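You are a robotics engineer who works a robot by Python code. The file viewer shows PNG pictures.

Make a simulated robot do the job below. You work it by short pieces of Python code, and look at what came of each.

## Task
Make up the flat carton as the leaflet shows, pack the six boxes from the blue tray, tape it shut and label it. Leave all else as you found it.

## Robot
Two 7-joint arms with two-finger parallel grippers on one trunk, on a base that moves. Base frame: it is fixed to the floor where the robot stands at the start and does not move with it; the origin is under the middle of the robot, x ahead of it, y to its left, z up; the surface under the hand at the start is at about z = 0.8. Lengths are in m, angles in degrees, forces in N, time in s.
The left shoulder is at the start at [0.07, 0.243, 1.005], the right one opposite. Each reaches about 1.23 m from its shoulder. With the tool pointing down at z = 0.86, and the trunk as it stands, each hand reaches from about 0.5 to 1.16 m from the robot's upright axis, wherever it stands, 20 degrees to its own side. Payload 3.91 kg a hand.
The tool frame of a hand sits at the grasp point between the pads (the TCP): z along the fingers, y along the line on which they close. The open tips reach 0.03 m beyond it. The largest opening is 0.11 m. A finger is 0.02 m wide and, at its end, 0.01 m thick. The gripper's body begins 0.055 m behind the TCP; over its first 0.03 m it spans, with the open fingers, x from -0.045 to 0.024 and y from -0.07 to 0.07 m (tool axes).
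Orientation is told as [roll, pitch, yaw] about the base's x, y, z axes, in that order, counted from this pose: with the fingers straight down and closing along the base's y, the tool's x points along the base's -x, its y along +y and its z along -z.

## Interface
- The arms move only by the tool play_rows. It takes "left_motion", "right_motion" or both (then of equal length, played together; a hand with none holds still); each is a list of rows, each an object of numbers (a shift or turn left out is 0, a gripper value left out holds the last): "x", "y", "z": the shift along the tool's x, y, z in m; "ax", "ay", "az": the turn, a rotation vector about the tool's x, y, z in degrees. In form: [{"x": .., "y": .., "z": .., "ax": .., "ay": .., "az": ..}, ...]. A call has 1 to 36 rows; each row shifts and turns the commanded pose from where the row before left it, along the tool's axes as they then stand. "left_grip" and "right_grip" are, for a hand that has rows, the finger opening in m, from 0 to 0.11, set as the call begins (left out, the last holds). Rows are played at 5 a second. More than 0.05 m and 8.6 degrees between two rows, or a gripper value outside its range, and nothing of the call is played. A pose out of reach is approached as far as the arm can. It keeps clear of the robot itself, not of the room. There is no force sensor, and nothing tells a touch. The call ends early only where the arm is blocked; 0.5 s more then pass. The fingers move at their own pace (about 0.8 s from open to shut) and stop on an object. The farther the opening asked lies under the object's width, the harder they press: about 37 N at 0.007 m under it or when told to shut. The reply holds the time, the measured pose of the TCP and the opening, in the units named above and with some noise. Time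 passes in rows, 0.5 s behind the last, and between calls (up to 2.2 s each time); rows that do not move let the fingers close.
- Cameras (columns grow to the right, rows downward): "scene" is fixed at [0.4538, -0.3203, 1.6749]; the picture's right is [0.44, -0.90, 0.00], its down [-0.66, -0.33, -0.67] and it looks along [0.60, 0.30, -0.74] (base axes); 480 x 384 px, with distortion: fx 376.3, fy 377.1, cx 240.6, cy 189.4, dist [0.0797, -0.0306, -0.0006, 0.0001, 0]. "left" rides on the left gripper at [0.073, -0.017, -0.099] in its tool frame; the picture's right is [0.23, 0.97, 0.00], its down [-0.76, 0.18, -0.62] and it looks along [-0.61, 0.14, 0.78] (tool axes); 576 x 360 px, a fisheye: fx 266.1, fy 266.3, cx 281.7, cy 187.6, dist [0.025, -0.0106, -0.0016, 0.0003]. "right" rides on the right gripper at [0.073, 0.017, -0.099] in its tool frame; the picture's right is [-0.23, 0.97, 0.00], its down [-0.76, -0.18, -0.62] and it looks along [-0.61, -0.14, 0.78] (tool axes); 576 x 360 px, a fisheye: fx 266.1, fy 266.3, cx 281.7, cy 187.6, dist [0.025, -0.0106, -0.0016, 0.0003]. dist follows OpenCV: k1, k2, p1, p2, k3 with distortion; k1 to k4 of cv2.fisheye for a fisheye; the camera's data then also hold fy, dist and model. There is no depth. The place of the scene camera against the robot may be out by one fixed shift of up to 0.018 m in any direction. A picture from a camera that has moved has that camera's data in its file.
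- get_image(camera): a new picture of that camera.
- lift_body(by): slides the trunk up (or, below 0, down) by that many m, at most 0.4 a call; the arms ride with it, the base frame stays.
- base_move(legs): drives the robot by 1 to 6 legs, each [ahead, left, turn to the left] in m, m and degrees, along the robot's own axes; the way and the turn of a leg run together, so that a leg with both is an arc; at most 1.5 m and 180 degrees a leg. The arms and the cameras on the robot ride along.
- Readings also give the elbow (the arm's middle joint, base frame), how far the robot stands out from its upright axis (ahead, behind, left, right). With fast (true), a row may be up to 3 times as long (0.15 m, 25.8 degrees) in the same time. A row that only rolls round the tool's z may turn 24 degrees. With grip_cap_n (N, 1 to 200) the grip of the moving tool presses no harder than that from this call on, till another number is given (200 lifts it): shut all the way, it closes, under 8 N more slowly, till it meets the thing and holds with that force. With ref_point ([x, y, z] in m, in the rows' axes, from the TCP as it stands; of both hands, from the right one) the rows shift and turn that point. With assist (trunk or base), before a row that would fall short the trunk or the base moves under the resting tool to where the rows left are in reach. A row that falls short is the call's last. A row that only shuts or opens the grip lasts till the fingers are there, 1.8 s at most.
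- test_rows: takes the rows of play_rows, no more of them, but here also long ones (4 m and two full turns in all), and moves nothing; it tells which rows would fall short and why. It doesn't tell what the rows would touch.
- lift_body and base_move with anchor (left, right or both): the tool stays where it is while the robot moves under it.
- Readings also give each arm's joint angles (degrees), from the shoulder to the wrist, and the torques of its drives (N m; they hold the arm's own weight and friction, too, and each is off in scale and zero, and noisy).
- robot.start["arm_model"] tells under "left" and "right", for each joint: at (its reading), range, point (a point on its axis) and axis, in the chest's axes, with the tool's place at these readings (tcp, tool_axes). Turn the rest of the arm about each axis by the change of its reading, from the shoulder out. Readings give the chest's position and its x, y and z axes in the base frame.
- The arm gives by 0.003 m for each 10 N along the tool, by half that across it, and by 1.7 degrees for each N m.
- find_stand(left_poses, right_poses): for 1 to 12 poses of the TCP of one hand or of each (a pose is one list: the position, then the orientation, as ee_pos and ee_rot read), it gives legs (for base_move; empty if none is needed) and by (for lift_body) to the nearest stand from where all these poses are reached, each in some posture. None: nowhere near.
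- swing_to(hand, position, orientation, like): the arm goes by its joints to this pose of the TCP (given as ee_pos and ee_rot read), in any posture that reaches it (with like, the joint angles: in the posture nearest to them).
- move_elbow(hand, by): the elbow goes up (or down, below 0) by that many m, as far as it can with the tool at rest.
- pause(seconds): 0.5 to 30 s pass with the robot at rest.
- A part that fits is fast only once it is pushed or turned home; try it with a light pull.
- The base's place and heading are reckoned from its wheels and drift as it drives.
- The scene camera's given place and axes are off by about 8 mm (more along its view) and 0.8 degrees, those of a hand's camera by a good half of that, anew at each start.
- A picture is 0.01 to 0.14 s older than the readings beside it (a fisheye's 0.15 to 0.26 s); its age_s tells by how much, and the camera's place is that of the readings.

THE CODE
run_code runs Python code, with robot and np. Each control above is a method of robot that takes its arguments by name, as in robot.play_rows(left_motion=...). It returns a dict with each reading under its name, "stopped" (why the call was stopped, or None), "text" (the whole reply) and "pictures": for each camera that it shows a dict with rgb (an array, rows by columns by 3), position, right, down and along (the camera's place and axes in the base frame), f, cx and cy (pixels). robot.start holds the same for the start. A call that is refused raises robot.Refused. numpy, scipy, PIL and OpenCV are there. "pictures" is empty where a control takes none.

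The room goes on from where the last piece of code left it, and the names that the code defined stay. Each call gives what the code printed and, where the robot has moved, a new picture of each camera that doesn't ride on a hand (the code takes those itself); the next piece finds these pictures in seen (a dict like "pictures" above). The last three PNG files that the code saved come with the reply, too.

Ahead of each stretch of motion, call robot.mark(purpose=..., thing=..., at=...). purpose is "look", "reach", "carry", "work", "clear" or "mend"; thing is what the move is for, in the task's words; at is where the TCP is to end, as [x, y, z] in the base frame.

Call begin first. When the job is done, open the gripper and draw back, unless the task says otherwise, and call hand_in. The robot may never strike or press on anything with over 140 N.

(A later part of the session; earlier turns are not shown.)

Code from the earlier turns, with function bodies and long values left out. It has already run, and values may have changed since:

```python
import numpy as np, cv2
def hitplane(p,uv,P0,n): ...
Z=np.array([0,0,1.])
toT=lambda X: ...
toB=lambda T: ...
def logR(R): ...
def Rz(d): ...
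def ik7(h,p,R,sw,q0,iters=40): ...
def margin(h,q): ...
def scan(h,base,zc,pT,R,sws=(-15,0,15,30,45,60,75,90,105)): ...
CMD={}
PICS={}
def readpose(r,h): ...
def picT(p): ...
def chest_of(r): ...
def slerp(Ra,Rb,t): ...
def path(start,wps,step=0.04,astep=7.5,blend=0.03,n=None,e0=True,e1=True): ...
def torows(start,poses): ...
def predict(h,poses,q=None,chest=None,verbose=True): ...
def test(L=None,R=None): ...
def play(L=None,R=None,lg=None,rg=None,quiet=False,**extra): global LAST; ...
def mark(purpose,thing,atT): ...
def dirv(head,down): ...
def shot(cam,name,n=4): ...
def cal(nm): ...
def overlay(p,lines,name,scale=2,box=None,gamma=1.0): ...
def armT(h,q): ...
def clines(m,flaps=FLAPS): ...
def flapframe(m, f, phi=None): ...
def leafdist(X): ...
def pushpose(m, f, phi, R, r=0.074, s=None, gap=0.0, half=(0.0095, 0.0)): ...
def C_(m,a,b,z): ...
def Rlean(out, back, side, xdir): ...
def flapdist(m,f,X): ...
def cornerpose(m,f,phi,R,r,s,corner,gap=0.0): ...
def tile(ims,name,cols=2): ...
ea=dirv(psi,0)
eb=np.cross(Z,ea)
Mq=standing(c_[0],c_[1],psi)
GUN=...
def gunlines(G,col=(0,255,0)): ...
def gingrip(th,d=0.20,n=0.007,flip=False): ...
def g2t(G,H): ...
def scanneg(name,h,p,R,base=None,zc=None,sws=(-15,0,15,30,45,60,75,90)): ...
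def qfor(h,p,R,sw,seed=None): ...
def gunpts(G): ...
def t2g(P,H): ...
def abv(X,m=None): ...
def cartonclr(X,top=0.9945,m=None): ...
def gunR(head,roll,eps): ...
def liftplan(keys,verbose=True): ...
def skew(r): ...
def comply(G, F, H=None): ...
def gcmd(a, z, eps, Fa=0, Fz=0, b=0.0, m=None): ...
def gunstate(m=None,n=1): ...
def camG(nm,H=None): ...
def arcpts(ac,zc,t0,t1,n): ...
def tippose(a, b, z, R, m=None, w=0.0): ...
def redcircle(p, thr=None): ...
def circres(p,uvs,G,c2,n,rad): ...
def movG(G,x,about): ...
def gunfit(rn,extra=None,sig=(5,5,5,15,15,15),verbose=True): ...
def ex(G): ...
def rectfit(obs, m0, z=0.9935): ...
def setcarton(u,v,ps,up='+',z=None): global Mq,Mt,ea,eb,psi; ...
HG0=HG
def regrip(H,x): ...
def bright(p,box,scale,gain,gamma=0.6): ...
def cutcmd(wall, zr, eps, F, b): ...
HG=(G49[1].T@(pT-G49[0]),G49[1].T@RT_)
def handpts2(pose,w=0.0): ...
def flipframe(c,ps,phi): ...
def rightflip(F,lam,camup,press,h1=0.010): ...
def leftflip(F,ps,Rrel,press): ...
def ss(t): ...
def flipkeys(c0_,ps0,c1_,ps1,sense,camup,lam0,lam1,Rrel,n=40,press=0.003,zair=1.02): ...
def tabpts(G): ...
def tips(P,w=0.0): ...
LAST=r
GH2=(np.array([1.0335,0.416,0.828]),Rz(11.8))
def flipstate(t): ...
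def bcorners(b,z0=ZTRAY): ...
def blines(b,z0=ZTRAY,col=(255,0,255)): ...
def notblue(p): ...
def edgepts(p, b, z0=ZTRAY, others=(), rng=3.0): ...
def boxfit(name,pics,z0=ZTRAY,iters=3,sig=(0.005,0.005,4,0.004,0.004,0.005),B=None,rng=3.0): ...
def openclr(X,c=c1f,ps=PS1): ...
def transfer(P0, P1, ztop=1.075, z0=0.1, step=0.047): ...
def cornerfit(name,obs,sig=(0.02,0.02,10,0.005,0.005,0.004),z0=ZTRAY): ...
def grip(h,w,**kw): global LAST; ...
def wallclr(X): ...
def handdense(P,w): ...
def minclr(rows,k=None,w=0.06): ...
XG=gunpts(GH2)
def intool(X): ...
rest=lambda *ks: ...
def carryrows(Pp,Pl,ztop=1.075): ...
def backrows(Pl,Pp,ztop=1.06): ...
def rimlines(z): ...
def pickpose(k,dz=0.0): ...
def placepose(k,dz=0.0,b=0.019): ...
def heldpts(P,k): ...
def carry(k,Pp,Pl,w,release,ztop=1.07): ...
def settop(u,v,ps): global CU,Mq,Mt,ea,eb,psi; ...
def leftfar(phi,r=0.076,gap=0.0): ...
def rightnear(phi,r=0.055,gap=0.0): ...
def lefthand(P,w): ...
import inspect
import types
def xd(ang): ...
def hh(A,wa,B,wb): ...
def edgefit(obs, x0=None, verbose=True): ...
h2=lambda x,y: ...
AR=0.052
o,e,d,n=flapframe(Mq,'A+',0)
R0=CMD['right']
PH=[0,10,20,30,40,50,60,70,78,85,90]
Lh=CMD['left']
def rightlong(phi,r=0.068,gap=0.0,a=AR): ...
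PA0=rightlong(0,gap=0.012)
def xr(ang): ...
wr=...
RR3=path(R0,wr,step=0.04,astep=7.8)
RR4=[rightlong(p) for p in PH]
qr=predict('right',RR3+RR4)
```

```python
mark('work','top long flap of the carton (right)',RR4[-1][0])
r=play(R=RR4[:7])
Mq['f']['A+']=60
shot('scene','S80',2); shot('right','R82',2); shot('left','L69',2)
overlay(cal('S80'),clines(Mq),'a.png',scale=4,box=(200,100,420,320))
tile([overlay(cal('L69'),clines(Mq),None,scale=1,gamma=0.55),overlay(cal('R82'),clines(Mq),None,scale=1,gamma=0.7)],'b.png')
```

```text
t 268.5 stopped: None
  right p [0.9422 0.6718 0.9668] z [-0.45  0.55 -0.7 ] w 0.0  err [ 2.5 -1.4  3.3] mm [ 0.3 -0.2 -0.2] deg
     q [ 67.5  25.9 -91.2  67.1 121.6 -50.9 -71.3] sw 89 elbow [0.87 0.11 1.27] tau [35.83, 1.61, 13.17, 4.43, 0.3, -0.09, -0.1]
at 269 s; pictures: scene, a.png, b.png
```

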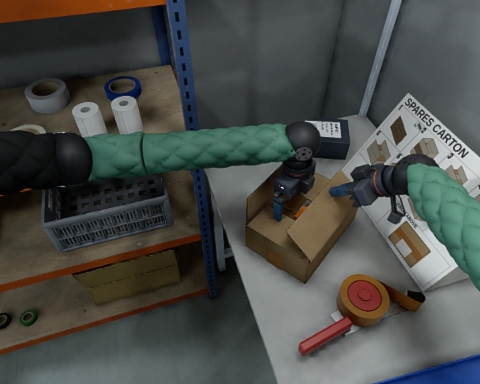

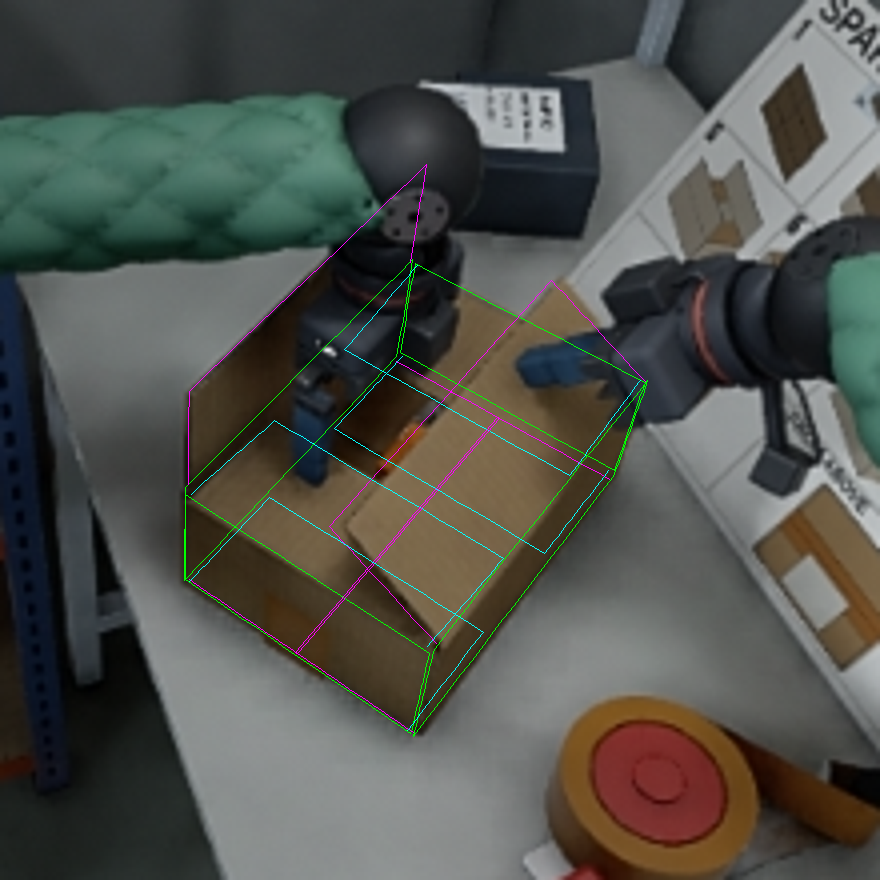

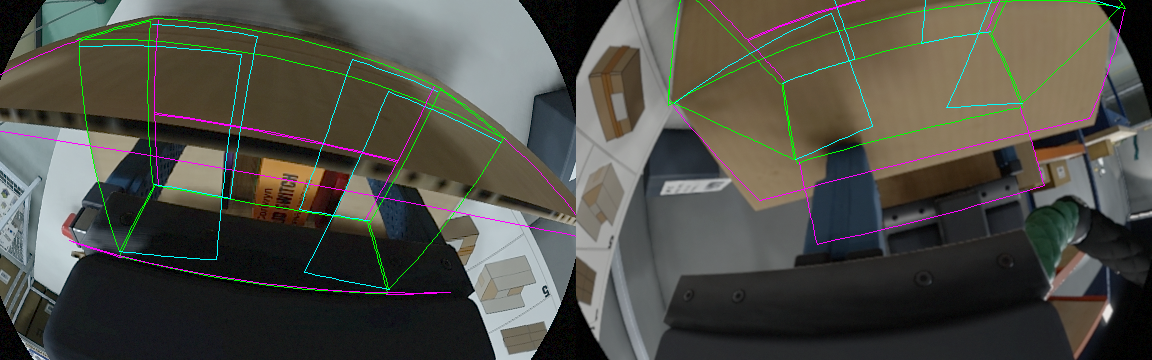

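```python
WL=0.036; AL=-0.042
RLl=Rlean(0,25,1,-ea); sy=np.sign(RLl[:,1]@eb)
def leftlong(phi,r=0.072,gap=0.0,a=AL):
    o,e,d,n=flapframe(Mq,'C+',phi); s=(C_(Mq,a,0,0)-o)@e
    return cornerpose(Mq,'C+',phi,RLl,r,s,(0.01,sy*WL/2,0.03),gap)
PC0=leftlong(0,gap=0.014); print(abv(PC0[0]),abv(leftlong(90)[0]))
L0=CMD['left']
wl=[(L0[0]+Z*0.112,slerp(L0[1],RLl,0.0)),(C_(Mq,-0.04,0.075,1.047),slerp(L0[1],RLl,0.6)),(PC0[0]+Z*0.035-ea*0.01,RLl),PC0]
wl=[(L0[0]+Z*0.04,L0[1]),(C_(Mq,-0.015,0.042,1.03),slerp(L0[1],RLl,0.22)),(C_(Mq,-0.04,0.07,1.047),slerp(L0[1],RLl,0.7)),(PC0[0]+Z*0.033-ea*0.008,RLl),PC0]
LL3=path(L0,wl,step=0.04,astep=7.8); LL4=[leftlong(p) for p in PH]
PRend=(RR4[-1][0]-Z*0.010,RR4[-1][1])
ql=predict('left',LL3+LL4)
for k,A in enumerate(LL3+LL4):
    w=0.11 if k<2 else WL
    X=lefthand(A,w); m=dict(Mq); m['f']=dict(Mq['f']); m['f']['A+']=90; m['f']['C+']=0 if k<len(LL3) else PH[k-len(LL3)]
    print(k,abv(A[0]).round(3),'hh %.3f'%hh(A,w,RR4[-1],0),'C+ %.3f'%flapdist(m,'C+',X),'(open %.3f)'%flapdist(m,'C+',lefthand(A,0.11)),'body %.3f'%flapdist(m,'C+',X[:-24]),ql[k].round(0))
```

```text
[-0.04561547  0.08675     1.00791542] [-0.04561547 -0.00075     0.93741542]
predict left n 27 ikerr 0.0002 margin 17 (j6) {'shelf': np.float64(0.064), 'table': np.float64(0.227), 'wall': np.float64(0.259)} q_end [ 27.  15. -41.  95.  11. -88.  44.] sw 32
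0 [-0.01   0.042  0.939] hh 0.047 C+ 0.021 (open 0.021) body 0.021 [ 45.  22. -56.  81.  47. -94. -43.]
1 [-0.011  0.042  0.972] hh 0.053 C+ 0.033 (open 0.033) body 0.038 [ 46.  23. -54.  84.  48. -97. -39.]
2 [-0.012  0.042  0.997] hh 0.072 C+ 0.031 (open 0.026) body 0.059 [ 45.  23. -52.  87.  47. -97. -32.]
3 [-0.015  0.042  1.019] hh 0.086 C+ 0.029 (open 0.019) body 0.079 [ 44.  23. -50.  90.  46. -98. -25.]
4 [-0.018  0.045  1.031] hh 0.084 C+ 0.026 (open 0.014) body 0.090 [ 43.  23. -48.  92.  45. -98. -18.]
5 [-0.022  0.049  1.035] hh 0.086 C+ 0.021 (open 0.014) body 0.092 [ 42.  24. -46.  94.  43. -98. -11.]
6 [-0.026  0.054  1.037] hh 0.088 C+ 0.018 (open 0.017) body 0.093 [ 40.  24. -45.  96.  41. -97.  -5.]
7 [-0.03   0.059  1.04 ] hh 0.090 C+ 0.018 (open 0.022) body 0.094 [ 38.  24. -43.  98.  38. -97.   2.]
8 [-0.034  0.063  1.043] hh 0.093 C+ 0.019 (open 0.028) body 0.096 [ 37.  24. -42. 100.  36. -97.   8.]
9 [-0.038  0.068  1.045] hh 0.097 C+ 0.021 (open 0.034) body 0.097 [ 35.  24. -40. 101.  33. -97.  15.]
10 [-0.042  0.072  1.046] hh 0.100 C+ 0.021 (open 0.040) body 0.096 [ 34.  23. -39. 103.  30. -96.  21.]
11 [-0.045  0.077  1.045] hh 0.105 C+ 0.020 (open 0.045) body 0.094 [ 32.  23. -38. 104.  26. -96.  27.]
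12 [-0.049  0.081  1.043] hh 0.109 C+ 0.020 (open 0.049) body 0.091 [ 30.  22. -37. 105.  23. -96.  33.]
13 [-0.051  0.085  1.038] hh 0.114 C+ 0.017 (open 0.051) body 0.084 [ 29.  22. -35. 106.  19. -96.  39.]
14 [-0.048  0.087  1.019] hh 0.115 C+ 0.014 (open 0.051) body 0.066 [ 28.  21. -35. 104.  18. -94.  41.]
15 [-0.046  0.087  1.008] hh 0.111 C+ 0.014 (open 0.051) body 0.055 [ 27.  21. -36. 103.  18. -93.  40.]
16 [-0.046  0.073  1.008] hh 0.101 C+ 0.000 (open 0.037) body 0.053 [ 28.  20. -36. 103.  17. -93.  41.]
17 [-0.046  0.06   1.007] hh 0.092 C+ 0.000 (open 0.036) body 0.054 [ 28.  19. -37. 102.  16. -94.  41.]
18 [-0.046  0.048  1.004] hh 0.082 C+ 0.000 (open 0.035) body 0.055 [ 28.  18. -38. 102.  15. -94.  42.]
19 [-0.046  0.037  0.999] hh 0.072 C+ 0.000 (open 0.032) body 0.056 [ 28.  17. -38. 101.  15. -93.  42.]
20 [-0.046  0.026  0.992] hh 0.062 C+ 0.000 (open 0.028) body 0.059 [ 28.  17. -39. 100.  14. -93.  43.]
21 [-0.046  0.017  0.983] hh 0.051 C+ 0.000 (open 0.024) body 0.061 [ 28.  16. -39.  99.  13. -92.  43.]
22 [-0.046  0.01   0.973] hh 0.042 C+ 0.000 (open 0.018) body 0.064 [ 28.  15. -40.  98.  13. -91.  43.]
23 [-0.046  0.004  0.962] hh 0.034 C+ 0.000 (open 0.013) body 0.067 [ 28.  15. -40.  97.  12. -90.  44.]
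24 [-0.046  0.001  0.952] hh 0.031 C+ 0.000 (open 0.008) body 0.069 [ 28.  15. -41.  96.  12. -89.  44.]
25 [-0.046 -0.     0.944] hh 0.030 C+ 0.000 (open 0.003) body 0.071 [ 27.  15. -41.  95.  12. -88.  44.]
26 [-0.046 -0.001  0.937] hh 0.030 C+ 0.000 (open 0.000) body 0.071 [ 27.  15. -41.  95.  11. -88.  44.]
at 269 s; pictures: none, as the robot has not moved
```

```python
AL=-0.052
def leftlong(phi,r=0.072,gap=0.0,a=AL):
    o,e,d,n=flapframe(Mq,'C+',phi); s=(C_(Mq,a,0,0)-o)@e
    return cornerpose(Mq,'C+',phi,RLl,r,s,(0.01,sy*WL/2,0.03),gap)
PC0=leftlong(0,gap=0.014)
wl=[(L0[0]+Z*0.04,L0[1]),(C_(Mq,-0.017,0.042,1.03),slerp(L0[1],RLl,0.22)),(C_(Mq,-0.047,0.07,1.047),slerp(L0[1],RLl,0.7)),(PC0[0]+Z*0.033-ea*0.008,RLl),PC0]
LL3=path(L0,wl,step=0.04,astep=7.8); LL4=[leftlong(p) for p in PH]
print('hh end',hh(LL4[-1],WL,RR4[-1],0)); predict('left',LL3+LL4)
Rr_=RR4[7:]+[PRend]*3; Ll_=[L0]*5+LL3[:2]
r=play(L=Ll_,R=Rr_)
Mq['f'].update({'A+':90,'B+':90,'D+':90})
shot('scene','S81',2); shot('left','L70',2)
overlay(cal('S81'),clines(Mq),'a.png',scale=4,box=(200,100,420,320))
overlay(cal('L70'),clines(Mq),'b.png',scale=2,gamma=0.55)
```

```text
hh end 0.03993769810440378
predict left n 27 ikerr 0.0002 margin 17 (j6) {'shelf': np.float64(0.064), 'table': np.float64(0.229), 'wall': np.float64(0.259)} q_end [ 26.  15. -41.  96.  11. -88.  44.] sw 32
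t 270.4 stopped: None
  left p [0.833  0.7154 0.9736] z [ 0.02 -0.   -1.  ] w 0.1096  err [1.8 2.1 1.4] mm [-0.1 -0.1  0.1] deg
     q [ 45.6  22.8 -54.2  85.4  47.8 -97.  -38.3] sw 52 elbow [0.33 0.8  1.13] tau [40.11, 3.69, 15.74, 12.59, -0.13, 0.1, -0.26]
  right p [0.9349 0.6831 0.9308] z [-0.46  0.57 -0.68] w 0.0  err [1.5 1.1 6.8] mm [ 0.6 -0.1 -0.1] deg
     q [ 64.4  23.6 -89.6  62.8 123.3 -50.7 -75.8] sw 87 elbow [0.86 0.13 1.24] tau [30.38, 9.06, 8.15, 1.32, -0.95, -0.01, 0.3]
at 270 s; pictures: scene, a.png, b.png
```

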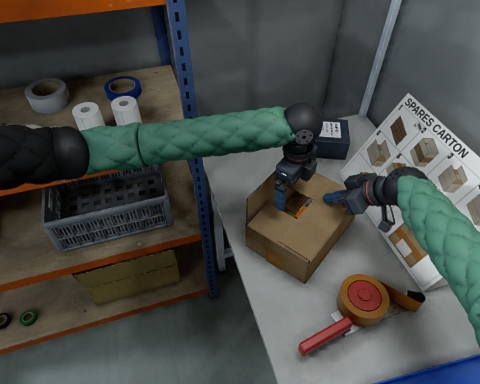

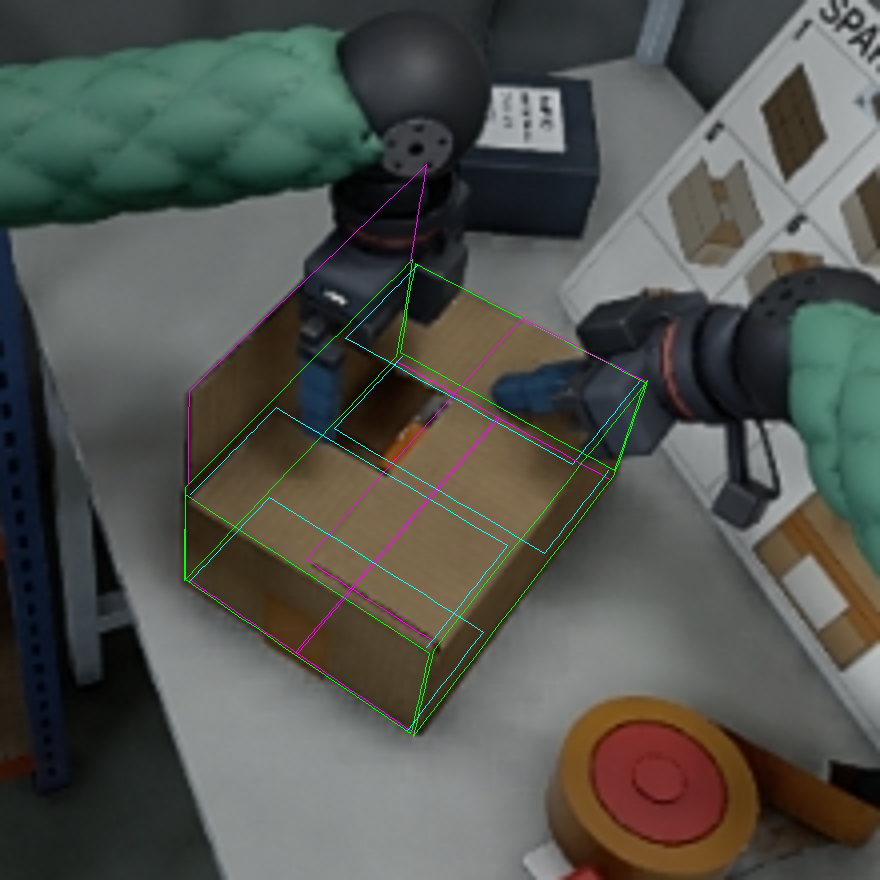

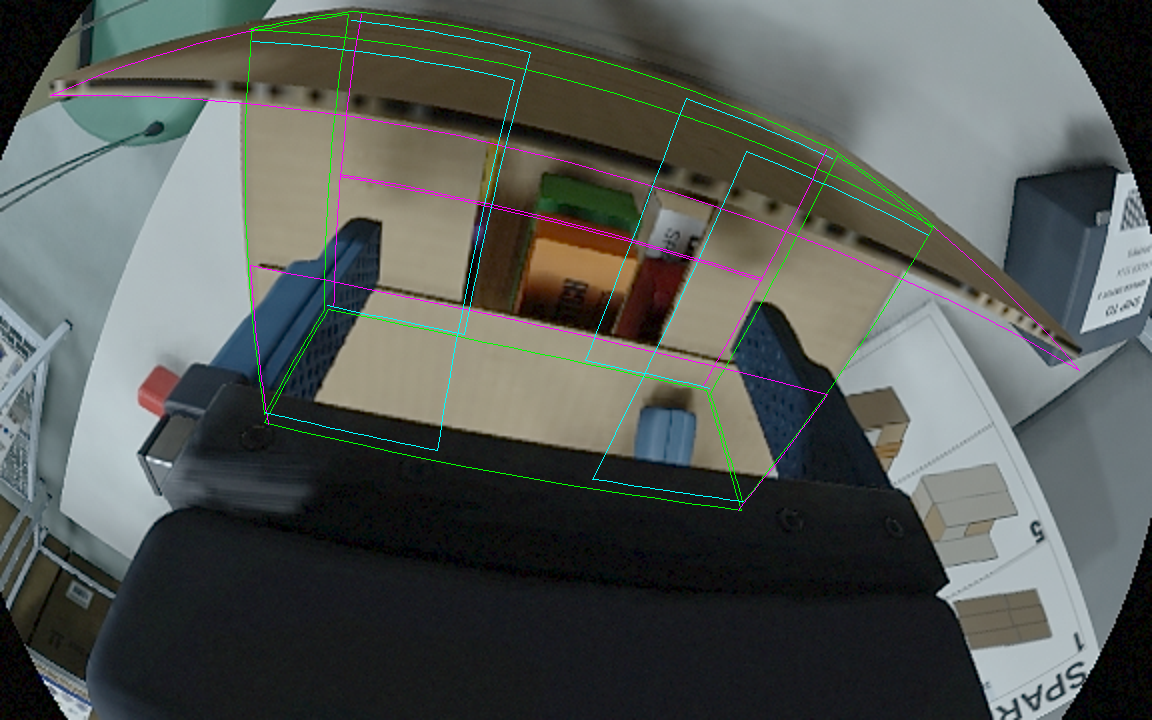

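```python
mark('reach','top long flap of the carton (left)',PC0[0])
r=play(L=LL3[2:],lg=WL)
shot('left','L71',2); shot('scene','S82',2)
overlay(cal('L71'),clines(Mq),'b.png',scale=2,gamma=0.55)
```

```text
t 273.5 stopped: None
  left p [0.7711 0.723  1.0083] z [ 0.34  0.25 -0.91] w 0.0356  err [ 2.1 -0.8  0.4] mm [-0.1  0.2  0.1] deg
     q [ 26.6  21.5 -35.5 105.4  17.1 -94.2  41.1] sw 35 elbow [0.23 0.73 1.02] tau [30.99, 5.86, 12.59, 15.48, -0.41, 0.42, -0.3]
at 273 s; pictures: scene, b.png
```

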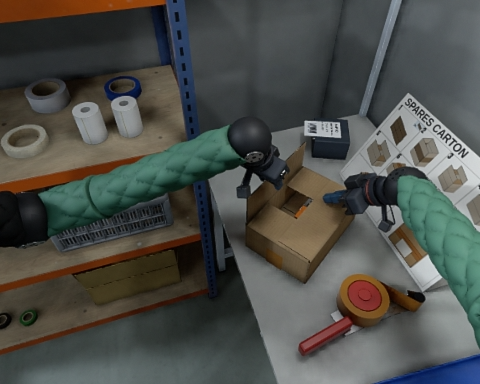

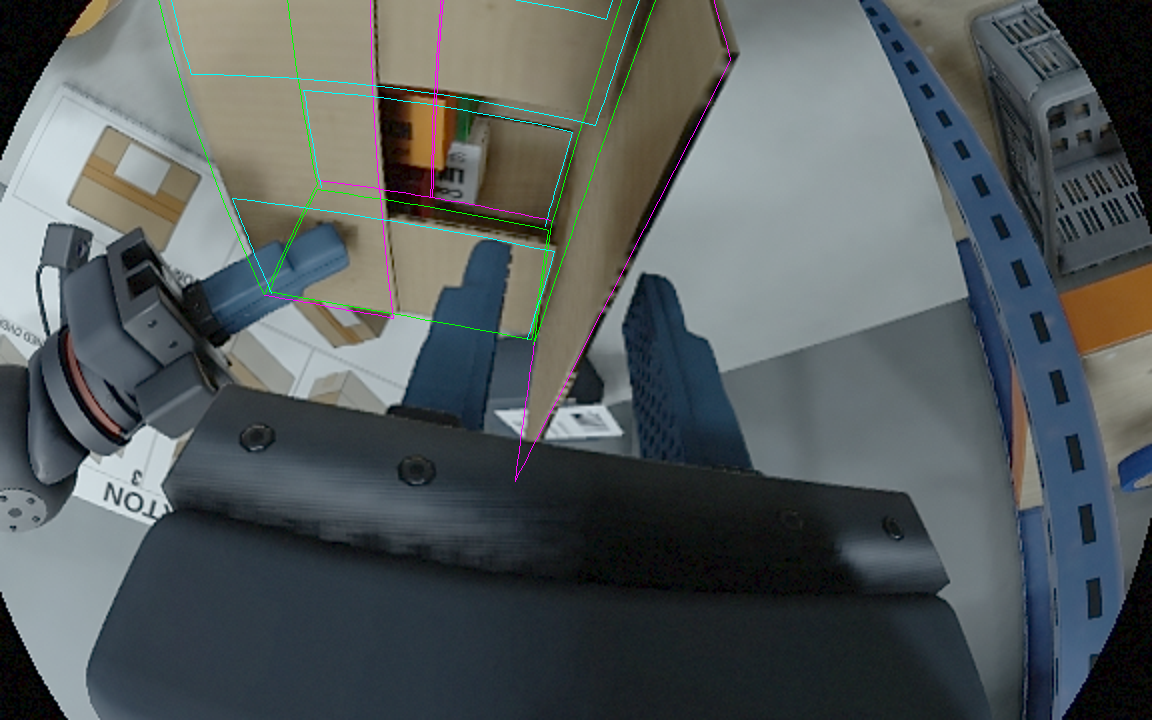

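```python
PLhold=(LL4[-1][0]-Z*0.011,LL4[-1][1])
mark('work','top long flap of the carton (left)',PLhold[0])
r=play(L=LL4+[PLhold])
Mq['f']['C+']=90
shot('left','L72',3); shot('scene','S83',3); shot('right','R83',3)
overlay(cal('L72'),clines(Mq),'b.png',scale=2,gamma=0.7)
overlay(cal('S83'),clines(Mq)+gunlines(GH2),'a.png',scale=4,box=(220,140,460,380))
print(HG,HG0)
```

```text
t 276.2 stopped: None
  left p [0.823  0.653  0.9346] z [ 0.35  0.25 -0.9 ] w 0.0353  err [2.9 0.2 8.2] mm [ 0.1 -0.3  0.1] deg
     q [ 26.3  14.7 -41.2  96.5  10.4 -88.   44.4] sw 32 elbow [0.26 0.68 1.  ] tau [20.4, 2.64, 6.76, 7.5, 0.55, -0.28, -0.28]
(array([-0.19248049,  0.03127559,  0.00728036]), array([[ 0.78811762,  0.02433112,  0.61504359],
       [ 0.01864353, -0.99970357,  0.01565843],
       [ 0.61524226, -0.0008741 , -0.78833762]])) (array([-0.20352618,  0.03099977,  0.0053    ]), array([[ 0.74303164,  0.01745241,  0.66902869],
       [ 0.01296967, -0.9998477 ,  0.01167794],
       [ 0.66913061,  0.        , -0.74314483]]))
at 276 s; pictures: scene, b.png, a.png
```

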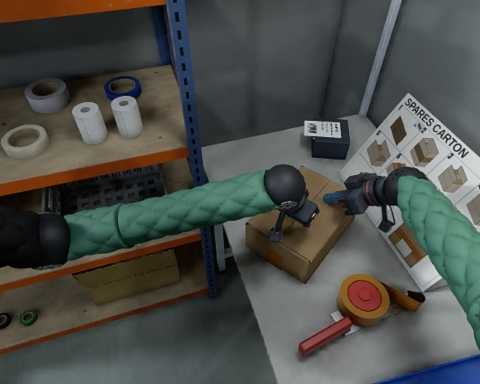

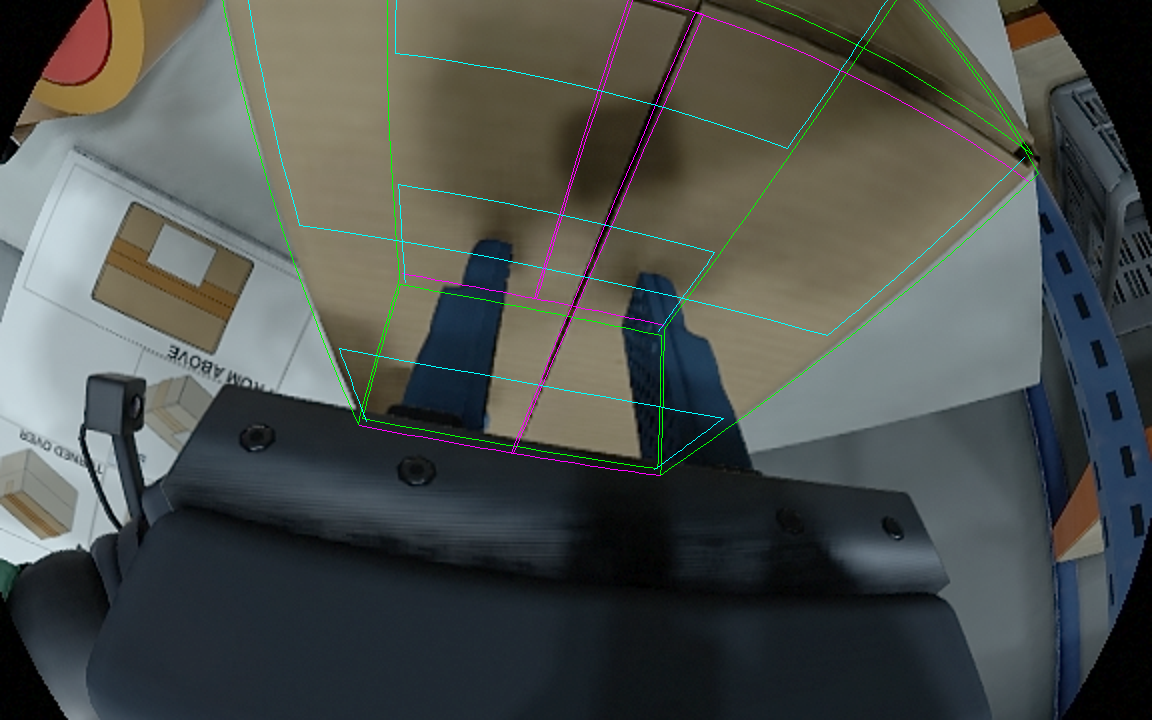

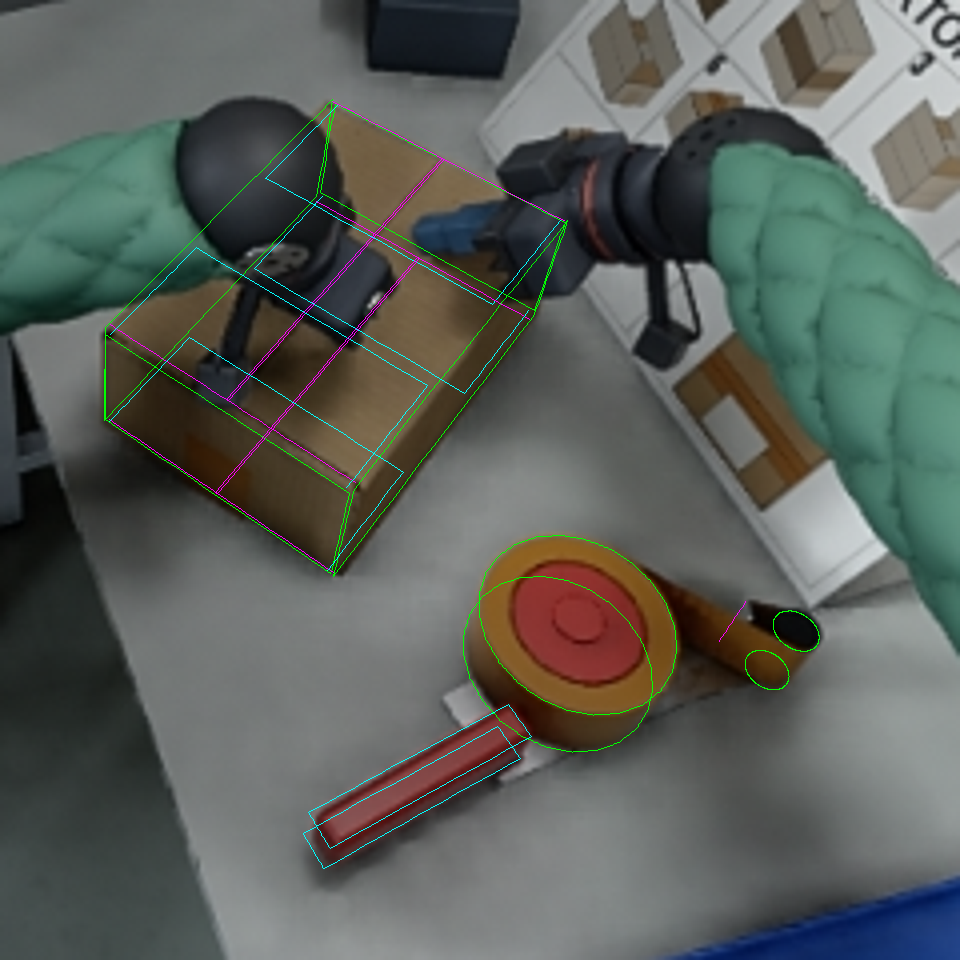

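```python
HGn=gingrip(48,d=0.205,n=0.0075); Pg=g2t(GH2,HGn); print(Pg, GUN)
R0=CMD['right']; print('angle',np.degrees(np.linalg.norm(logR(R0[1].T@Pg[1]))) if np.ndim(logR(R0[1].T@Pg[1]))==1 else logR(R0[1].T@Pg[1]))
XG=gunpts(GH2)
pre=(Pg[0]-Pg[1][:,2]*0.05+Z*0.015,Pg[1])
wr=[(R0[0]+Z*0.035-eb*0.02,slerp(R0[1],Pg[1],0.06)),(np.array([0.92,0.54,0.985]),slerp(R0[1],Pg[1],0.42)),(np.array([0.82,0.42,0.94]),slerp(R0[1],Pg[1],0.82)),pre]
RR5=path(R0,wr,step=0.04,astep=7.8)
qr=predict('right',RR5+[Pg])
for k,B in enumerate(RR5+[Pg]):
    X=handdense(B,0.056)
    print(k,B[0].round(3),B[1][:,2].round(2),'hh %.3f'%hh(CMD['left'],WL,B,0.056),'carton %.3f'%cartonclr(X,0.906),'gun %.3f leaf %.3f'%(np.linalg.norm(X[:,None]-XG[None],axis=2).min(),leafdist(X).min()),qr[k].round(0))
```

```text
(array([0.82679955, 0.4029549 , 0.8355    ]), array([[ 0.72744023,  0.20449605,  0.65499013],
       [ 0.15197018, -0.97886739,  0.13683457],
       [ 0.66913061,  0.        , -0.74314483]])) {'rr': 0.012, 'hub': array([-0.105 ,  0.0584]), 'R': 0.054, 'hg2': 0.0295, 'h0': -0.165, 'h1': -0.295, 'hw': 0.02, 'hn': (-0.015, 0.015), 'blade': array([-0.012 ,  0.0255])}
angle 108.46415145666722
predict right n 17 ikerr 0.0000 margin 10 (j3) {'shelf': np.float64(0.48), 'table': np.float64(0.127), 'wall': np.float64(0.236)} q_end [  78.   28. -137.  106.   18.  -73.  -41.] sw 121
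0 [0.938 0.675 0.939] [-0.45  0.54 -0.71] hh 0.042 carton 0.003 gun 0.101 leaf 0.116 [ 65.  23. -91.  62. 122. -52. -76.]
1 [0.942 0.653 0.96 ] [-0.41  0.49 -0.77] hh 0.042 carton 0.024 gun 0.121 leaf 0.125 [ 69.  26. -94.  67. 117. -52. -75.]
2 [0.938 0.629 0.967] [-0.35  0.43 -0.83] hh 0.038 carton 0.028 gun 0.131 leaf 0.134 [ 72.  28. -98.  72. 112. -51. -73.]
3 [0.933 0.605 0.972] [-0.29  0.38 -0.88] hh 0.051 carton 0.035 gun 0.112 leaf 0.145 [  74.   30. -102.   78.  106.  -50.  -71.]
4 [0.928 0.581 0.977] [-0.21  0.33 -0.92] hh 0.056 carton 0.047 gun 0.098 leaf 0.157 [  77.   32. -105.   83.   99.  -49.  -69.]
5 [0.923 0.557 0.981] [-0.13  0.28 -0.95] hh 0.060 carton 0.058 gun 0.091 leaf 0.171 [  80.   34. -109.   88.   92.  -49.  -66.]
6 [0.913 0.534 0.981] [-0.05  0.24 -0.97] hh 0.056 carton 0.061 gun 0.087 leaf 0.189 [  83.   35. -113.   92.   85.  -49.  -63.]
7 [0.897 0.512 0.975] [ 0.04  0.2  -0.98] hh 0.047 carton 0.059 gun 0.082 leaf 0.209 [  84.   35. -116.   97.   76.  -50.  -58.]
8 [0.88  0.491 0.967] [ 0.14  0.17 -0.98] hh 0.054 carton 0.057 gun 0.073 leaf 0.222 [  85.   36. -120.  102.   66.  -52.  -54.]
9 [0.862 0.471 0.959] [ 0.23  0.15 -0.96] hh 0.051 carton 0.058 gun 0.066 leaf 0.235 [  86.   36. -123.  106.   57.  -55.  -50.]
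10 [0.845 0.45  0.951] [ 0.32  0.13 -0.94] hh 0.067 carton 0.060 gun 0.065 leaf 0.248 [  86.   36. -125.  110.   48.  -59.  -46.]
11 [0.828 0.43  0.942] [ 0.41  0.12 -0.9 ] hh 0.069 carton 0.068 gun 0.063 leaf 0.260 [  86.   35. -128.  113.   40.  -64.  -44.]
12 [0.814 0.415 0.928] [ 0.5   0.12 -0.86] hh 0.083 carton 0.079 gun 0.053 leaf 0.267 [  85.   34. -131.  115.   33.  -68.  -42.]
13 [0.804 0.405 0.908] [ 0.58  0.12 -0.8 ] hh 0.097 carton 0.089 gun 0.037 leaf 0.270 [  83.   31. -134.  115.   26.  -73.  -41.]
14 [0.797 0.399 0.894] [ 0.63  0.13 -0.76] hh 0.101 carton 0.094 gun 0.027 leaf 0.272 [  82.   30. -136.  115.   22.  -77.  -41.]
15 [0.794 0.396 0.888] [ 0.65  0.14 -0.74] hh 0.105 carton 0.096 gun 0.024 leaf 0.274 [  82.   29. -137.  114.   20.  -78.  -41.]
16 [0.827 0.403 0.835] [ 0.65  0.14 -0.74] hh 0.116 carton 0.082 gun 0.014 leaf 0.232 [  78.   28. -137.  106.   18.  -73.  -41.]
at 276 s; pictures: none, as the robot has not moved
```

```python
def gdesc(P,H=None):
    G=t2g(P,H or HG0); g1=G[1][:,0]
    return G[0].round(3),'head %.0f eps %.0f n'%(np.degrees(np.arctan2(g1[1],g1[0])),np.degrees(np.arcsin(-g1[2]))),G[1][:,2].round(2)
for nm in ['Rb','run']:
    print(nm)
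    try:
        for P in globals()[nm]: print('  ',gdesc(P))
    except Exception as e: print(e, globals()[nm][:2])
print(robot.start['arm_model']['right'] if False else '')
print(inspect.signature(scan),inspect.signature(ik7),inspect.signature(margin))
```

```text
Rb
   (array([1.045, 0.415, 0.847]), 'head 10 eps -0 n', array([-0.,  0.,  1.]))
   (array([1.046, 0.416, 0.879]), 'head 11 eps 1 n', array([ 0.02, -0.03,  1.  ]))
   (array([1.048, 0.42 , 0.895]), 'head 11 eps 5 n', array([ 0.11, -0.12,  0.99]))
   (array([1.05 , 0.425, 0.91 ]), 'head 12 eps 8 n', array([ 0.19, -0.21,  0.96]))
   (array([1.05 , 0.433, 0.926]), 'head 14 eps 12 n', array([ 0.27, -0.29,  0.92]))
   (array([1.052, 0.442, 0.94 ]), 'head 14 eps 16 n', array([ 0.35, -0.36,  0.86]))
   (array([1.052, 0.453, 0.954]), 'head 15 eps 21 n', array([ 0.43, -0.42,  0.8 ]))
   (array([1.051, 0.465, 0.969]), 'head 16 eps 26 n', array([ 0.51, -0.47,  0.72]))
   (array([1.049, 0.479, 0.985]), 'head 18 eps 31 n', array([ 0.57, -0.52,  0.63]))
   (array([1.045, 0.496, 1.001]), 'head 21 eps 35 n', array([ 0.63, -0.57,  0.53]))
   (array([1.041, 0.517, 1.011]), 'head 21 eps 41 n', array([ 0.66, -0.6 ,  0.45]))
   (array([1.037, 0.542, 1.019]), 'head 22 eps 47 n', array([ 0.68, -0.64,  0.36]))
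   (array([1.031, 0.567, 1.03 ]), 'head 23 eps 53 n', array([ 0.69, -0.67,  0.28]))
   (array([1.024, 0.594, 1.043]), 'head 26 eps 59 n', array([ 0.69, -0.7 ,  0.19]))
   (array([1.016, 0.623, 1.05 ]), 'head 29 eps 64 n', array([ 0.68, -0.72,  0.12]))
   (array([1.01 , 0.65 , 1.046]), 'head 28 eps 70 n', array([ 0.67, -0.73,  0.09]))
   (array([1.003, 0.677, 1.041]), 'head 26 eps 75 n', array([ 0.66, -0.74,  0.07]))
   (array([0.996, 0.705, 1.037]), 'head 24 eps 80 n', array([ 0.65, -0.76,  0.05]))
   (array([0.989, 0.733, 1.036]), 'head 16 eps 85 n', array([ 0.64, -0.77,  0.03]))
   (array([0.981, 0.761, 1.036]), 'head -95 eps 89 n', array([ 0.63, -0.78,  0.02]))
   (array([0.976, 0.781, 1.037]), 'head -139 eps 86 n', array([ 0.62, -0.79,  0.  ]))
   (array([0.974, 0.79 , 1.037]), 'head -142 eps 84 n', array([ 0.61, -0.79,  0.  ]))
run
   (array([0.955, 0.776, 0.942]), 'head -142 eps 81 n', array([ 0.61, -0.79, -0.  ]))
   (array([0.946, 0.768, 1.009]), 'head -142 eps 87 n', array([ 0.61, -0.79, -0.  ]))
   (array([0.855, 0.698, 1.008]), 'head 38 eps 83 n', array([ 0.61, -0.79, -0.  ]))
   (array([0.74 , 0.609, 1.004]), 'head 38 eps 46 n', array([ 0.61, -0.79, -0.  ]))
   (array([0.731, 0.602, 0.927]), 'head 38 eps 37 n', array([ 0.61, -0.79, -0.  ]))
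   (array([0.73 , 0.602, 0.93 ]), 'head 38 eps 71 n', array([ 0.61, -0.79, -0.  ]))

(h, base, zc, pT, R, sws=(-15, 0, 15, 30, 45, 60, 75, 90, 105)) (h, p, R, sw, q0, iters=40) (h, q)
at 276 s; pictures: none, as the robot has not moved
```

```python
p=cal('R79'); old=np.array([0.8582,0.6785,0]); e_=dirv(35.1,0)
for uv in ((262.2,46.8),(321.8,33.5)): print('near tail top',hitplane(p,uv,old-e_*0.1313,e_))
HG=HG0; TOP=0.906; rr=0.012; WALL=0.1313
def tapeplan(pg):
    keys=[((1.033,0.43,0.905),(14,18,10)),((1.02,0.50,0.96),(24,55,35)),((1.0,0.63,0.975),(32,82,66))]
    wr=[(pg[0]+Z*0.04,pg[1])]+[g2t((np.array(p),gunR(*o)),HG) for p,o in keys]+[gcmd(WALL+rr+0.014,0.94,92),gcmd(WALL+rr+0.012,0.86,95)]
    return path(pg,wr,step=0.04,astep=7.5)
RR6=tapeplan(Pg)
runp=[gcmd(WALL+rr,0.851,96),gcmd(WALL+rr,0.906,92),gcmd(WALL,0.918,88),gcmd(0.07,0.918,84),gcmd(0.015,0.918,80),gcmd(-0.05,0.918,60),gcmd(-WALL,0.918,40),gcmd(-WALL-rr,0.9,36),gcmd(-WALL-rr,0.842,38),gcmd(-WALL-rr-0.01,0.85,64)]
allr=RR5+[Pg]+RR6+runp
qr=predict('right',allr)
PLside=tippose(-0.075,0.066,TOP-0.011,Rlean(24,24,1,-ea))
for k,(P,q) in enumerate(zip(allr,qr)):
    if k<=len(RR5): continue
    G=t2g(P,HG); X=gunpts(G); Hh=handpts2(P,0.02); Lh=CMD['left'] if k<len(allr)-5 else PLside; XL=lefthand(Lh,WL)
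    pT,RT,Pj=armT('right',q)
    print(k,G[0].round(3),'carton %.3f/%.3f leaf %.3f/%.3f low %.3f left %.3f/%.3f'%(cartonclr(X,TOP),cartonclr(Hh,TOP),leafdist(X).min(),leafdist(Hh).min(),X[:,2].min()-0.8,np.linalg.norm(XL[:,None]-X[None],axis=2).min(),np.linalg.norm(XL[:,None]-Hh[None],axis=2).min()),q.round(0),Pj[3].round(2))
```

```text
near tail top [0.76181832 0.58729152 0.85806222]
near tail top [0.73493723 0.62553944 0.85727298]
predict right n 50 ikerr 0.0002 margin 0 (j3) {'shelf': np.float64(0.435), 'table': np.float64(0.127), 'wall': np.float64(0.137)} q_end [  87.   37. -125.  118.    7.  -15.   37.] sw 111
17 [1.033 0.411 0.848] carton 0.079/0.082 leaf 0.052/0.295 low 0.020 left 0.144/0.111 [  80.   28. -137.  108.   19.  -73.  -42.] [0.9  0.09 1.35]
18 [1.034 0.413 0.876] carton 0.077/0.093 leaf 0.062/0.308 low 0.047 left 0.125/0.110 [  83.   31. -136.  112.   20.  -71.  -42.] [ 1.3   0.75 -0.68]
19 [1.034 0.419 0.888] carton 0.072/0.111 leaf 0.066/0.310 low 0.058 left 0.118/0.110 [  85.   35. -135.  115.   19.  -65.  -41.] [-0.11 -1.45  0.82]
20 [1.034 0.428 0.901] carton 0.069/0.131 leaf 0.072/0.311 low 0.070 left 0.109/0.105 [  87.   39. -133.  117.   19.  -58.  -40.] [ 0.94 -1.05 -0.93]
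21 [1.035 0.436 0.91 ] carton 0.080/0.151 leaf 0.077/0.308 low 0.079 left 0.100/0.108 [  89.   42. -131.  118.   22.  -51.  -40.] [0.69 0.05 1.55]
22 [1.035 0.447 0.917] carton 0.097/0.174 leaf 0.083/0.302 low 0.087 left 0.099/0.114 [  91.   45. -130.  118.   26.  -44.  -40.] [ 1.31  0.38 -1.03]
23 [1.033 0.458 0.926] carton 0.113/0.199 leaf 0.091/0.296 low 0.097 left 0.094/0.114 [  93.   47. -129.  118.   31.  -37.  -41.] [-0.35 -1.12  1.26]
24 [1.03  0.471 0.936] carton 0.126/0.221 leaf 0.095/0.291 low 0.108 left 0.092/0.123 [  95.   48. -129.  117.   38.  -30.  -42.] [ 0.68 -1.44 -0.68]
25 [1.025 0.486 0.947] carton 0.134/0.239 leaf 0.102/0.286 low 0.122 left 0.100/0.138 [  98.   49. -130.  117.   45.  -23.  -43.] [ 1.39 -0.05  1.06]
26 [1.021 0.505 0.957] carton 0.125/0.249 leaf 0.107/0.276 low 0.133 left 0.109/0.155 [ 101.   48. -132.  115.   53.  -15.  -44.] [ 0.23 -0.24 -1.73]
27 [1.019 0.526 0.958] carton 0.110/0.254 leaf 0.107/0.261 low 0.137 left 0.109/0.157 [ 109.   41. -141.  111.   69.   -6.  -46.] [-0.47  0.09  1.75]
28 [1.017 0.551 0.959] carton 0.090/0.261 leaf 0.108/0.243 low 0.139 left 0.099/0.153 [ 113.   34. -147.  106.   13.    4.   23.] [ 1.21 -1.4  -0.08]
29 [1.012 0.577 0.962] carton 0.070/0.267 leaf 0.111/0.228 low 0.144 left 0.092/0.148 [ 113.   31. -147.  102.   18.   11.   28.] [ 1.18 -1.34  0.5 ]
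30 [1.006 0.604 0.968] carton 0.056/0.273 leaf 0.117/0.214 low 0.152 left 0.095/0.149 [ 113.   28. -147.   97.   22.   17.   33.] [-1.06 -0.45 -1.46]
31 [0.999 0.633 0.971] carton 0.051/0.275 leaf 0.123/0.200 low 0.157 left 0.106/0.157 [ 112.   25. -147.   91.   25.   23.   39.] [0.55 0.44 1.72]
32 [0.999 0.661 0.964] carton 0.045/0.271 leaf 0.119/0.182 low 0.151 left 0.121/0.160 [ 110.   20. -147.   84.   23.   29.   48.] [ 0.25 -0.82 -1.64]
33 [0.998 0.689 0.956] carton 0.037/0.257 leaf 0.115/0.165 low 0.143 left 0.140/0.170 [ 108.   16. -147.   76.   21.   34.   56.] [ 0.49 -0.3   1.74]
34 [0.996 0.717 0.949] carton 0.031/0.244 leaf 0.102/0.147 low 0.137 left 0.152/0.187 [ 105.   12. -147.   67.   20.   41.   64.] [-0.63 -1.41 -0.95]
35 [0.994 0.745 0.944] carton 0.027/0.233 leaf 0.091/0.130 low 0.132 left 0.167/0.209 [ 101.    8. -147.   56.   19.   48.   71.] [ 1.57 -0.61  0.59]
36 [0.991 0.77  0.934] carton 0.023/0.220 leaf 0.077/0.110 low 0.122 left 0.176/0.227 [  95.    3. -147.   43.   18.   57.   79.] [-1.46  0.05 -0.93]
37 [0.992 0.777 0.899] carton 0.013/0.185 leaf 0.055/0.084 low 0.087 left 0.178/0.218 [  89.    0. -147.   33.   17.   62.   80.] [0.17 0.66 1.54]
38 [0.991 0.777 0.872] carton 0.012/0.160 leaf 0.040/0.068 low 0.060 left 0.180/0.210 [  85.   -2. -147.   25.   16.   66.   81.] [ 0.16 -1.25 -1.05]
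39 [0.991 0.776 0.86 ] carton 0.012/0.149 leaf 0.033/0.061 low 0.048 left 0.182/0.206 [  83.   -3. -147.   21.   16.   68.   82.] [ 0.99 -1.08  0.69]
40 [0.981 0.769 0.851] carton 0.000/0.138 leaf 0.036/0.062 low 0.039 left 0.173/0.195 [  83.   -2. -147.   24.   16.   66.   82.] [-1.34  0.15 -0.9 ]
41 [0.981 0.769 0.906] carton 0.000/0.190 leaf 0.071/0.103 low 0.094 left 0.165/0.205 [  93.    3. -146.   43.   17.   56.   78.] [0.63 0.14 1.59]
42 [0.971 0.762 0.918] carton 0.000/0.201 leaf 0.093/0.130 low 0.106 left 0.154/0.188 [  98.    6. -145.   55.   17.   47.   74.] [-0.51 -0.67 -1.54]
43 [0.922 0.727 0.918] carton 0.000/0.200 leaf 0.145/0.186 low 0.106 left 0.093/0.121 [ 103.   13. -143.   74.   17.   33.   67.] [ 0.53 -0.05  1.72]
44 [0.877 0.695 0.918] carton 0.000/0.198 leaf 0.192/0.238 low 0.106 left 0.039/0.063 [ 105.   18. -140.   88.   17.   22.   61.] [-0.51 -1.4  -1.03]
45 [0.824 0.657 0.918] carton 0.000/0.175 leaf 0.249/0.336 low 0.106 left 0.014/0.133 [  96.   33. -127.  112.    7.   -9.   42.] [ 1.44 -0.8   0.6 ]
46 [0.758 0.609 0.918] carton 0.000/0.198 leaf 0.311/0.430 low 0.106 left 0.016/0.167 [  76.   43. -117.  127.  -18.  -33.   31.] [-1.01 -0.53 -1.15]
47 [0.748 0.602 0.9  ] carton 0.000/0.197 leaf 0.315/0.435 low 0.088 left 0.020/0.168 [  70.   43. -116.  127.  -26.  -35.   30.] [0.01 0.52 1.49]
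48 [0.748 0.602 0.842] carton 0.000/0.162 leaf 0.302/0.404 low 0.030 left 0.024/0.142 [  65.   42. -115.  122.  -30.  -32.   33.] [ 1.05 -0.52 -1.01]
49 [0.74  0.596 0.85 ] carton 0.004/0.151 leaf 0.308/0.368 low 0.038 left 0.025/0.128 [  87.   37. -125.  118.    7.  -15.   37.] [-0.35 -0.37  1.61]
at 276 s; pictures: none, as the robot has not moved
```

```python
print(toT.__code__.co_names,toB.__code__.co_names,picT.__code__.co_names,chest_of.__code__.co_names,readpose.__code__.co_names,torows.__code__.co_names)
raw=robot.get_image(camera='scene')['pictures']['scene']; st_=PICS['S83']
Mb=np.stack([raw[k] for k in ('right','down','along')],1); MT=np.stack([st_[k] for k in ('right','down','along')],1)
Rr0=MT@np.linalg.inv(Mb); ang=np.degrees(np.arctan2(Rr0[1,0],Rr0[0,0])); print(Rr0.round(6),ang)
for cand in (Rz(ang),Rz(-ang)):
    RT=cand; q_=picT(raw); e=np.abs(np.array(q_['position'])-st_['position']).max(); print(e)
    if e<1e-6: RTkeep=cand.copy()
RT=RTkeep; print(readpose(LAST,'right')[0],CMD['right'][0],readpose(LAST,'left')[0],CMD['left'][0])
# which globals do my helper functions rely on?
used=set()
def walk(c):
    used.update(c.co_names)
    for k in c.co_consts:
        if hasattr(k,'co_names'): walk(k)
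for n_,f_ in list(globals().items()):
    if isinstance(f_,types.FunctionType) and f_.__globals__ is globals(): walk(f_.__code__)
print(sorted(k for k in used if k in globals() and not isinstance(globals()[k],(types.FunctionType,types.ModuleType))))
```

```text
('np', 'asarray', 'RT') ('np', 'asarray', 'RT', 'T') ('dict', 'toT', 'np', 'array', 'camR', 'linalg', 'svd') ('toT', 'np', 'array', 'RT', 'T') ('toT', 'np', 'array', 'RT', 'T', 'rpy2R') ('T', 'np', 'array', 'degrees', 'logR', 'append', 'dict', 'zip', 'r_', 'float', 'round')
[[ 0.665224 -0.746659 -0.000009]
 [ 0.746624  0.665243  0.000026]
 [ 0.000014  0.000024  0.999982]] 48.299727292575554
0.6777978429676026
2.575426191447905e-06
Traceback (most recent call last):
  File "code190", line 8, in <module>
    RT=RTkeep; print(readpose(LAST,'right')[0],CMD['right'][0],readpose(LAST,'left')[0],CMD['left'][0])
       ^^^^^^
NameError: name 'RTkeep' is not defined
at 276 s; pictures: none, as the robot has not moved
```

```python
RT=Rz(-48.3); print(np.abs(np.array(picT(raw)['position'])-st_['position']).max())
print(readpose(LAST,'right')[0],CMD['right'][0],readpose(LAST,'left')[0],CMD['left'][0])
used=set()
def walk(c):
    used.update(c.co_names)
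    for k in c.co_consts:
        if hasattr(k,'co_names'): walk(k)
for n_,f_ in list(globals().items()):
    if isinstance(f_,types.FunctionType) and f_.__globals__ is globals(): walk(f_.__code__)
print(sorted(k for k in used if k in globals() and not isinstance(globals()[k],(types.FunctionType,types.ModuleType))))
for h in ('left','right'): print(h,armT(h,LAST[h+'_joint angles'])[0])
```

```text
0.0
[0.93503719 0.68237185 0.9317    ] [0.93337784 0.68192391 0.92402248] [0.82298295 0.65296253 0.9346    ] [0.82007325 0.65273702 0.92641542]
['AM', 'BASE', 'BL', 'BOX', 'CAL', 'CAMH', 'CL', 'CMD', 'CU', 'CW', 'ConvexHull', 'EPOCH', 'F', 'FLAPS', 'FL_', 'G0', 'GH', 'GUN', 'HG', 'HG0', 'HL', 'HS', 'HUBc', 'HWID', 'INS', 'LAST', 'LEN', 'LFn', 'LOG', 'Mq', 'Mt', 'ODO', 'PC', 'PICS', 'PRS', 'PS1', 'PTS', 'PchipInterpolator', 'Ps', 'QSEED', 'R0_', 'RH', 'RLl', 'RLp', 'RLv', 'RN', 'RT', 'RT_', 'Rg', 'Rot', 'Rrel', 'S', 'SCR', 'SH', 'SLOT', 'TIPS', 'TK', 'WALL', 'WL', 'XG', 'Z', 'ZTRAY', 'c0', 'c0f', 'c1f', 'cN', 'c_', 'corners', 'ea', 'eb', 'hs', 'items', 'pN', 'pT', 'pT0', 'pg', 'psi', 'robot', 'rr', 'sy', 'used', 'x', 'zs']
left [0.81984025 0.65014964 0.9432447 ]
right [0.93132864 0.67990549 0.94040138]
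at 276 s; pictures: none, as the robot has not moved
```

```python
for nm,P in (('grasp',Pg),('mid',RR6[9]),('farlow',runp[0]),('top',runp[4]),('near',runp[8]),('cut',runp[9])): scanneg(nm,'right',P[0],P[1],sws=(0,15,30,45,60,75,90))
dn=[]
for A_k,B_k in zip(runp[:-1],runp[1:]): dn+=[(A_k[0]*(1-t)+B_k[0]*t,slerp(A_k[1],B_k[1],t)) for t in (0,0.33,0.67)]
for sw0 in (15,30,45,60,75):
    q0,e0_=qfor('right',pre[0],pre[1],sw0); print(sw0,q0.round(0),e0_)
    qq=np.array(predict('right',[pre,Pg]+RR6+dn,q=q0)); print('   min',qq.min(0).round(0),'max',qq.max(0).round(0),'max step',np.abs(np.diff(qq,axis=0)).max(0).round(0))
```

```text
grasp         | 0:m24(j2) q567 -24 -65 -142 | 15:m35(j2) q567 -20 -70 -130 | 30:m37(j4) q567 -15 -74 -117 | 45:m37(j4) q567 -10 -77 -105 | 60:m35(j6) q567 -4 -79 -92 | 75:m35(j6) q567 1 -79 -80 | 90:m36(j6) q567 7 -78 -67 
mid           | 0:m15(j6) q567 36 -99 -122 | 15:m23(j6) q567 44 -91 -112 | 30:m29(j4) q567 51 -81 -103 | 45:m29(j4) q567 56 -70 -95 | 60:m29(j4) q567 61 -59 -88 | 75:m29(j4) q567 64 -48 -80 | 90:m29(j4) q567 65 -36 -72 
farlow        | 0:m15(j2) q567 48 -86 -85 | 15:m18(j2) q567 62 -84 -83 | 30:m20(j2) q567 77 -80 -82 | 45:m21(j4) q567 91 -77 -82 | 60:m21(j4) q567 106 -74 -82 | 75:m21(j4) q567 121 -71 -84 | 90:m21(j4) q567 137 -69 -86 
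top           | 0:m16(j6) q567 46 -98 -71 | 15:m25(j6) q567 57 -89 -64 | 30:m34(j6) q567 67 -80 -59 | 45:m44(j2) q567 77 -69 -56 | 60:m50(j2) q567 87 -59 -54 | 75:m53(j2) q567 97 -48 -55 | 90:m52(j5) q567 111 -37 -59 
near          | 0:m21(j4) q567 43 -59 -105 | 15:m21(j4) q567 43 -49 -93 | 30:m21(j4) q567 39 -40 -79 | 45:m21(j4) q567 31 -32 -61 | 60:m21(j4) q567 15 -27 -36 | 75:m21(j4) q567 -4 -26 -5 | 90:m21(j4) q567 -23 -29 22 
cut           | 0:m22(j2) q567 42 -86 -80 | 15:m26(j4) q567 48 -77 -70 | 30:m26(j4) q567 52 -67 -61 | 45:m26(j4) q567 55 -56 -52 | 60:m26(j4) q567 55 -45 -43 | 75:m26(j4) q567 53 -34 -31 | 90:m26(j4) q567 45 -24 -13 
15 [  -4.   13.  -25.  114.  -21.  -77. -130.] 3.0024889024471227e-06
predict right n 52 ikerr 0.0002 margin 4 (j2) {'shelf': np.float64(0.42), 'table': np.float64(0.114), 'wall': np.float64(0.137)} q_end [  -4.  -17.   -3.  120.   33.  -90. -103.] sw -21
   min [ -15.  -19.  -25.   21.  -21. -108. -133.] max [ 64.  14.  11. 127.  41. -71. -82.] max step [ 8.  3.  3. 14.  8.  9. 10.]
30 [   3.   24.  -36.  114.  -16.  -81. -118.] 6.723400403565824e-05
predict right n 52 ikerr 0.0002 margin 15 (j2) {'shelf': np.float64(0.435), 'table': np.float64(0.11), 'wall': np.float64(0.137)} q_end [ -2.  -0. -14. 120.  41. -79. -88.] sw -1
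   min [ -12.   -8.  -36.   21.  -16.  -99. -119.] max [ 64.  25.  -5. 127.  51. -59. -71.] max step [ 7.  3.  3. 14.  8. 10.  9.]
45 [  12.   33.  -50.  114.  -10.  -84. -105.] 4.462586222872827e-07
predict right n 52 ikerr 0.0002 margin 17 (j4) {'shelf': np.float64(0.435), 'table': np.float64(0.111), 'wall': np.float64(0.137)} q_end [  5.  18. -28. 120.  47. -64. -73.] sw 22
   min [  -4.   -5.  -50.   21.  -10.  -88. -106.] max [ 65.  36. -20. 127.  67. -45. -63.] max step [ 6.  4.  3. 14.  8. 10.  7.]
60 [ 25.  39. -66. 114.  -4. -86. -92.] 8.240932710384786e-06
predict right n 52 ikerr 0.0002 margin 17 (j4) {'shelf': np.float64(0.435), 'table': np.float64(0.127), 'wall': np.float64(0.137)} q_end [ 19.  34. -48. 120.  47. -48. -55.] sw 47
   min [  9.  -2. -66.  21.  -4. -86. -93.] max [ 66.  46. -38. 127.  85. -33. -55.] max step [ 6.  6.  3. 14.  9.  8.  5.]
75 [ 40.  42. -85. 114.   3. -86. -79.] 4.9803111982977305e-05
predict right n 52 ikerr 0.0002 margin 17 (j4) {'shelf': np.float64(0.435), 'table': np.float64(0.127), 'wall': np.float64(0.137)} q_end [ 38.  43. -71. 120.  41. -35. -35.] sw 68
   min [ 23.   0. -85.  21.   2. -86. -84.] max [ 69.  54. -59. 127. 104. -28. -35.] max step [ 8.  7.  3. 14. 13.  6.  5.]
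at 276 s; pictures: none, as the robot has not moved
```

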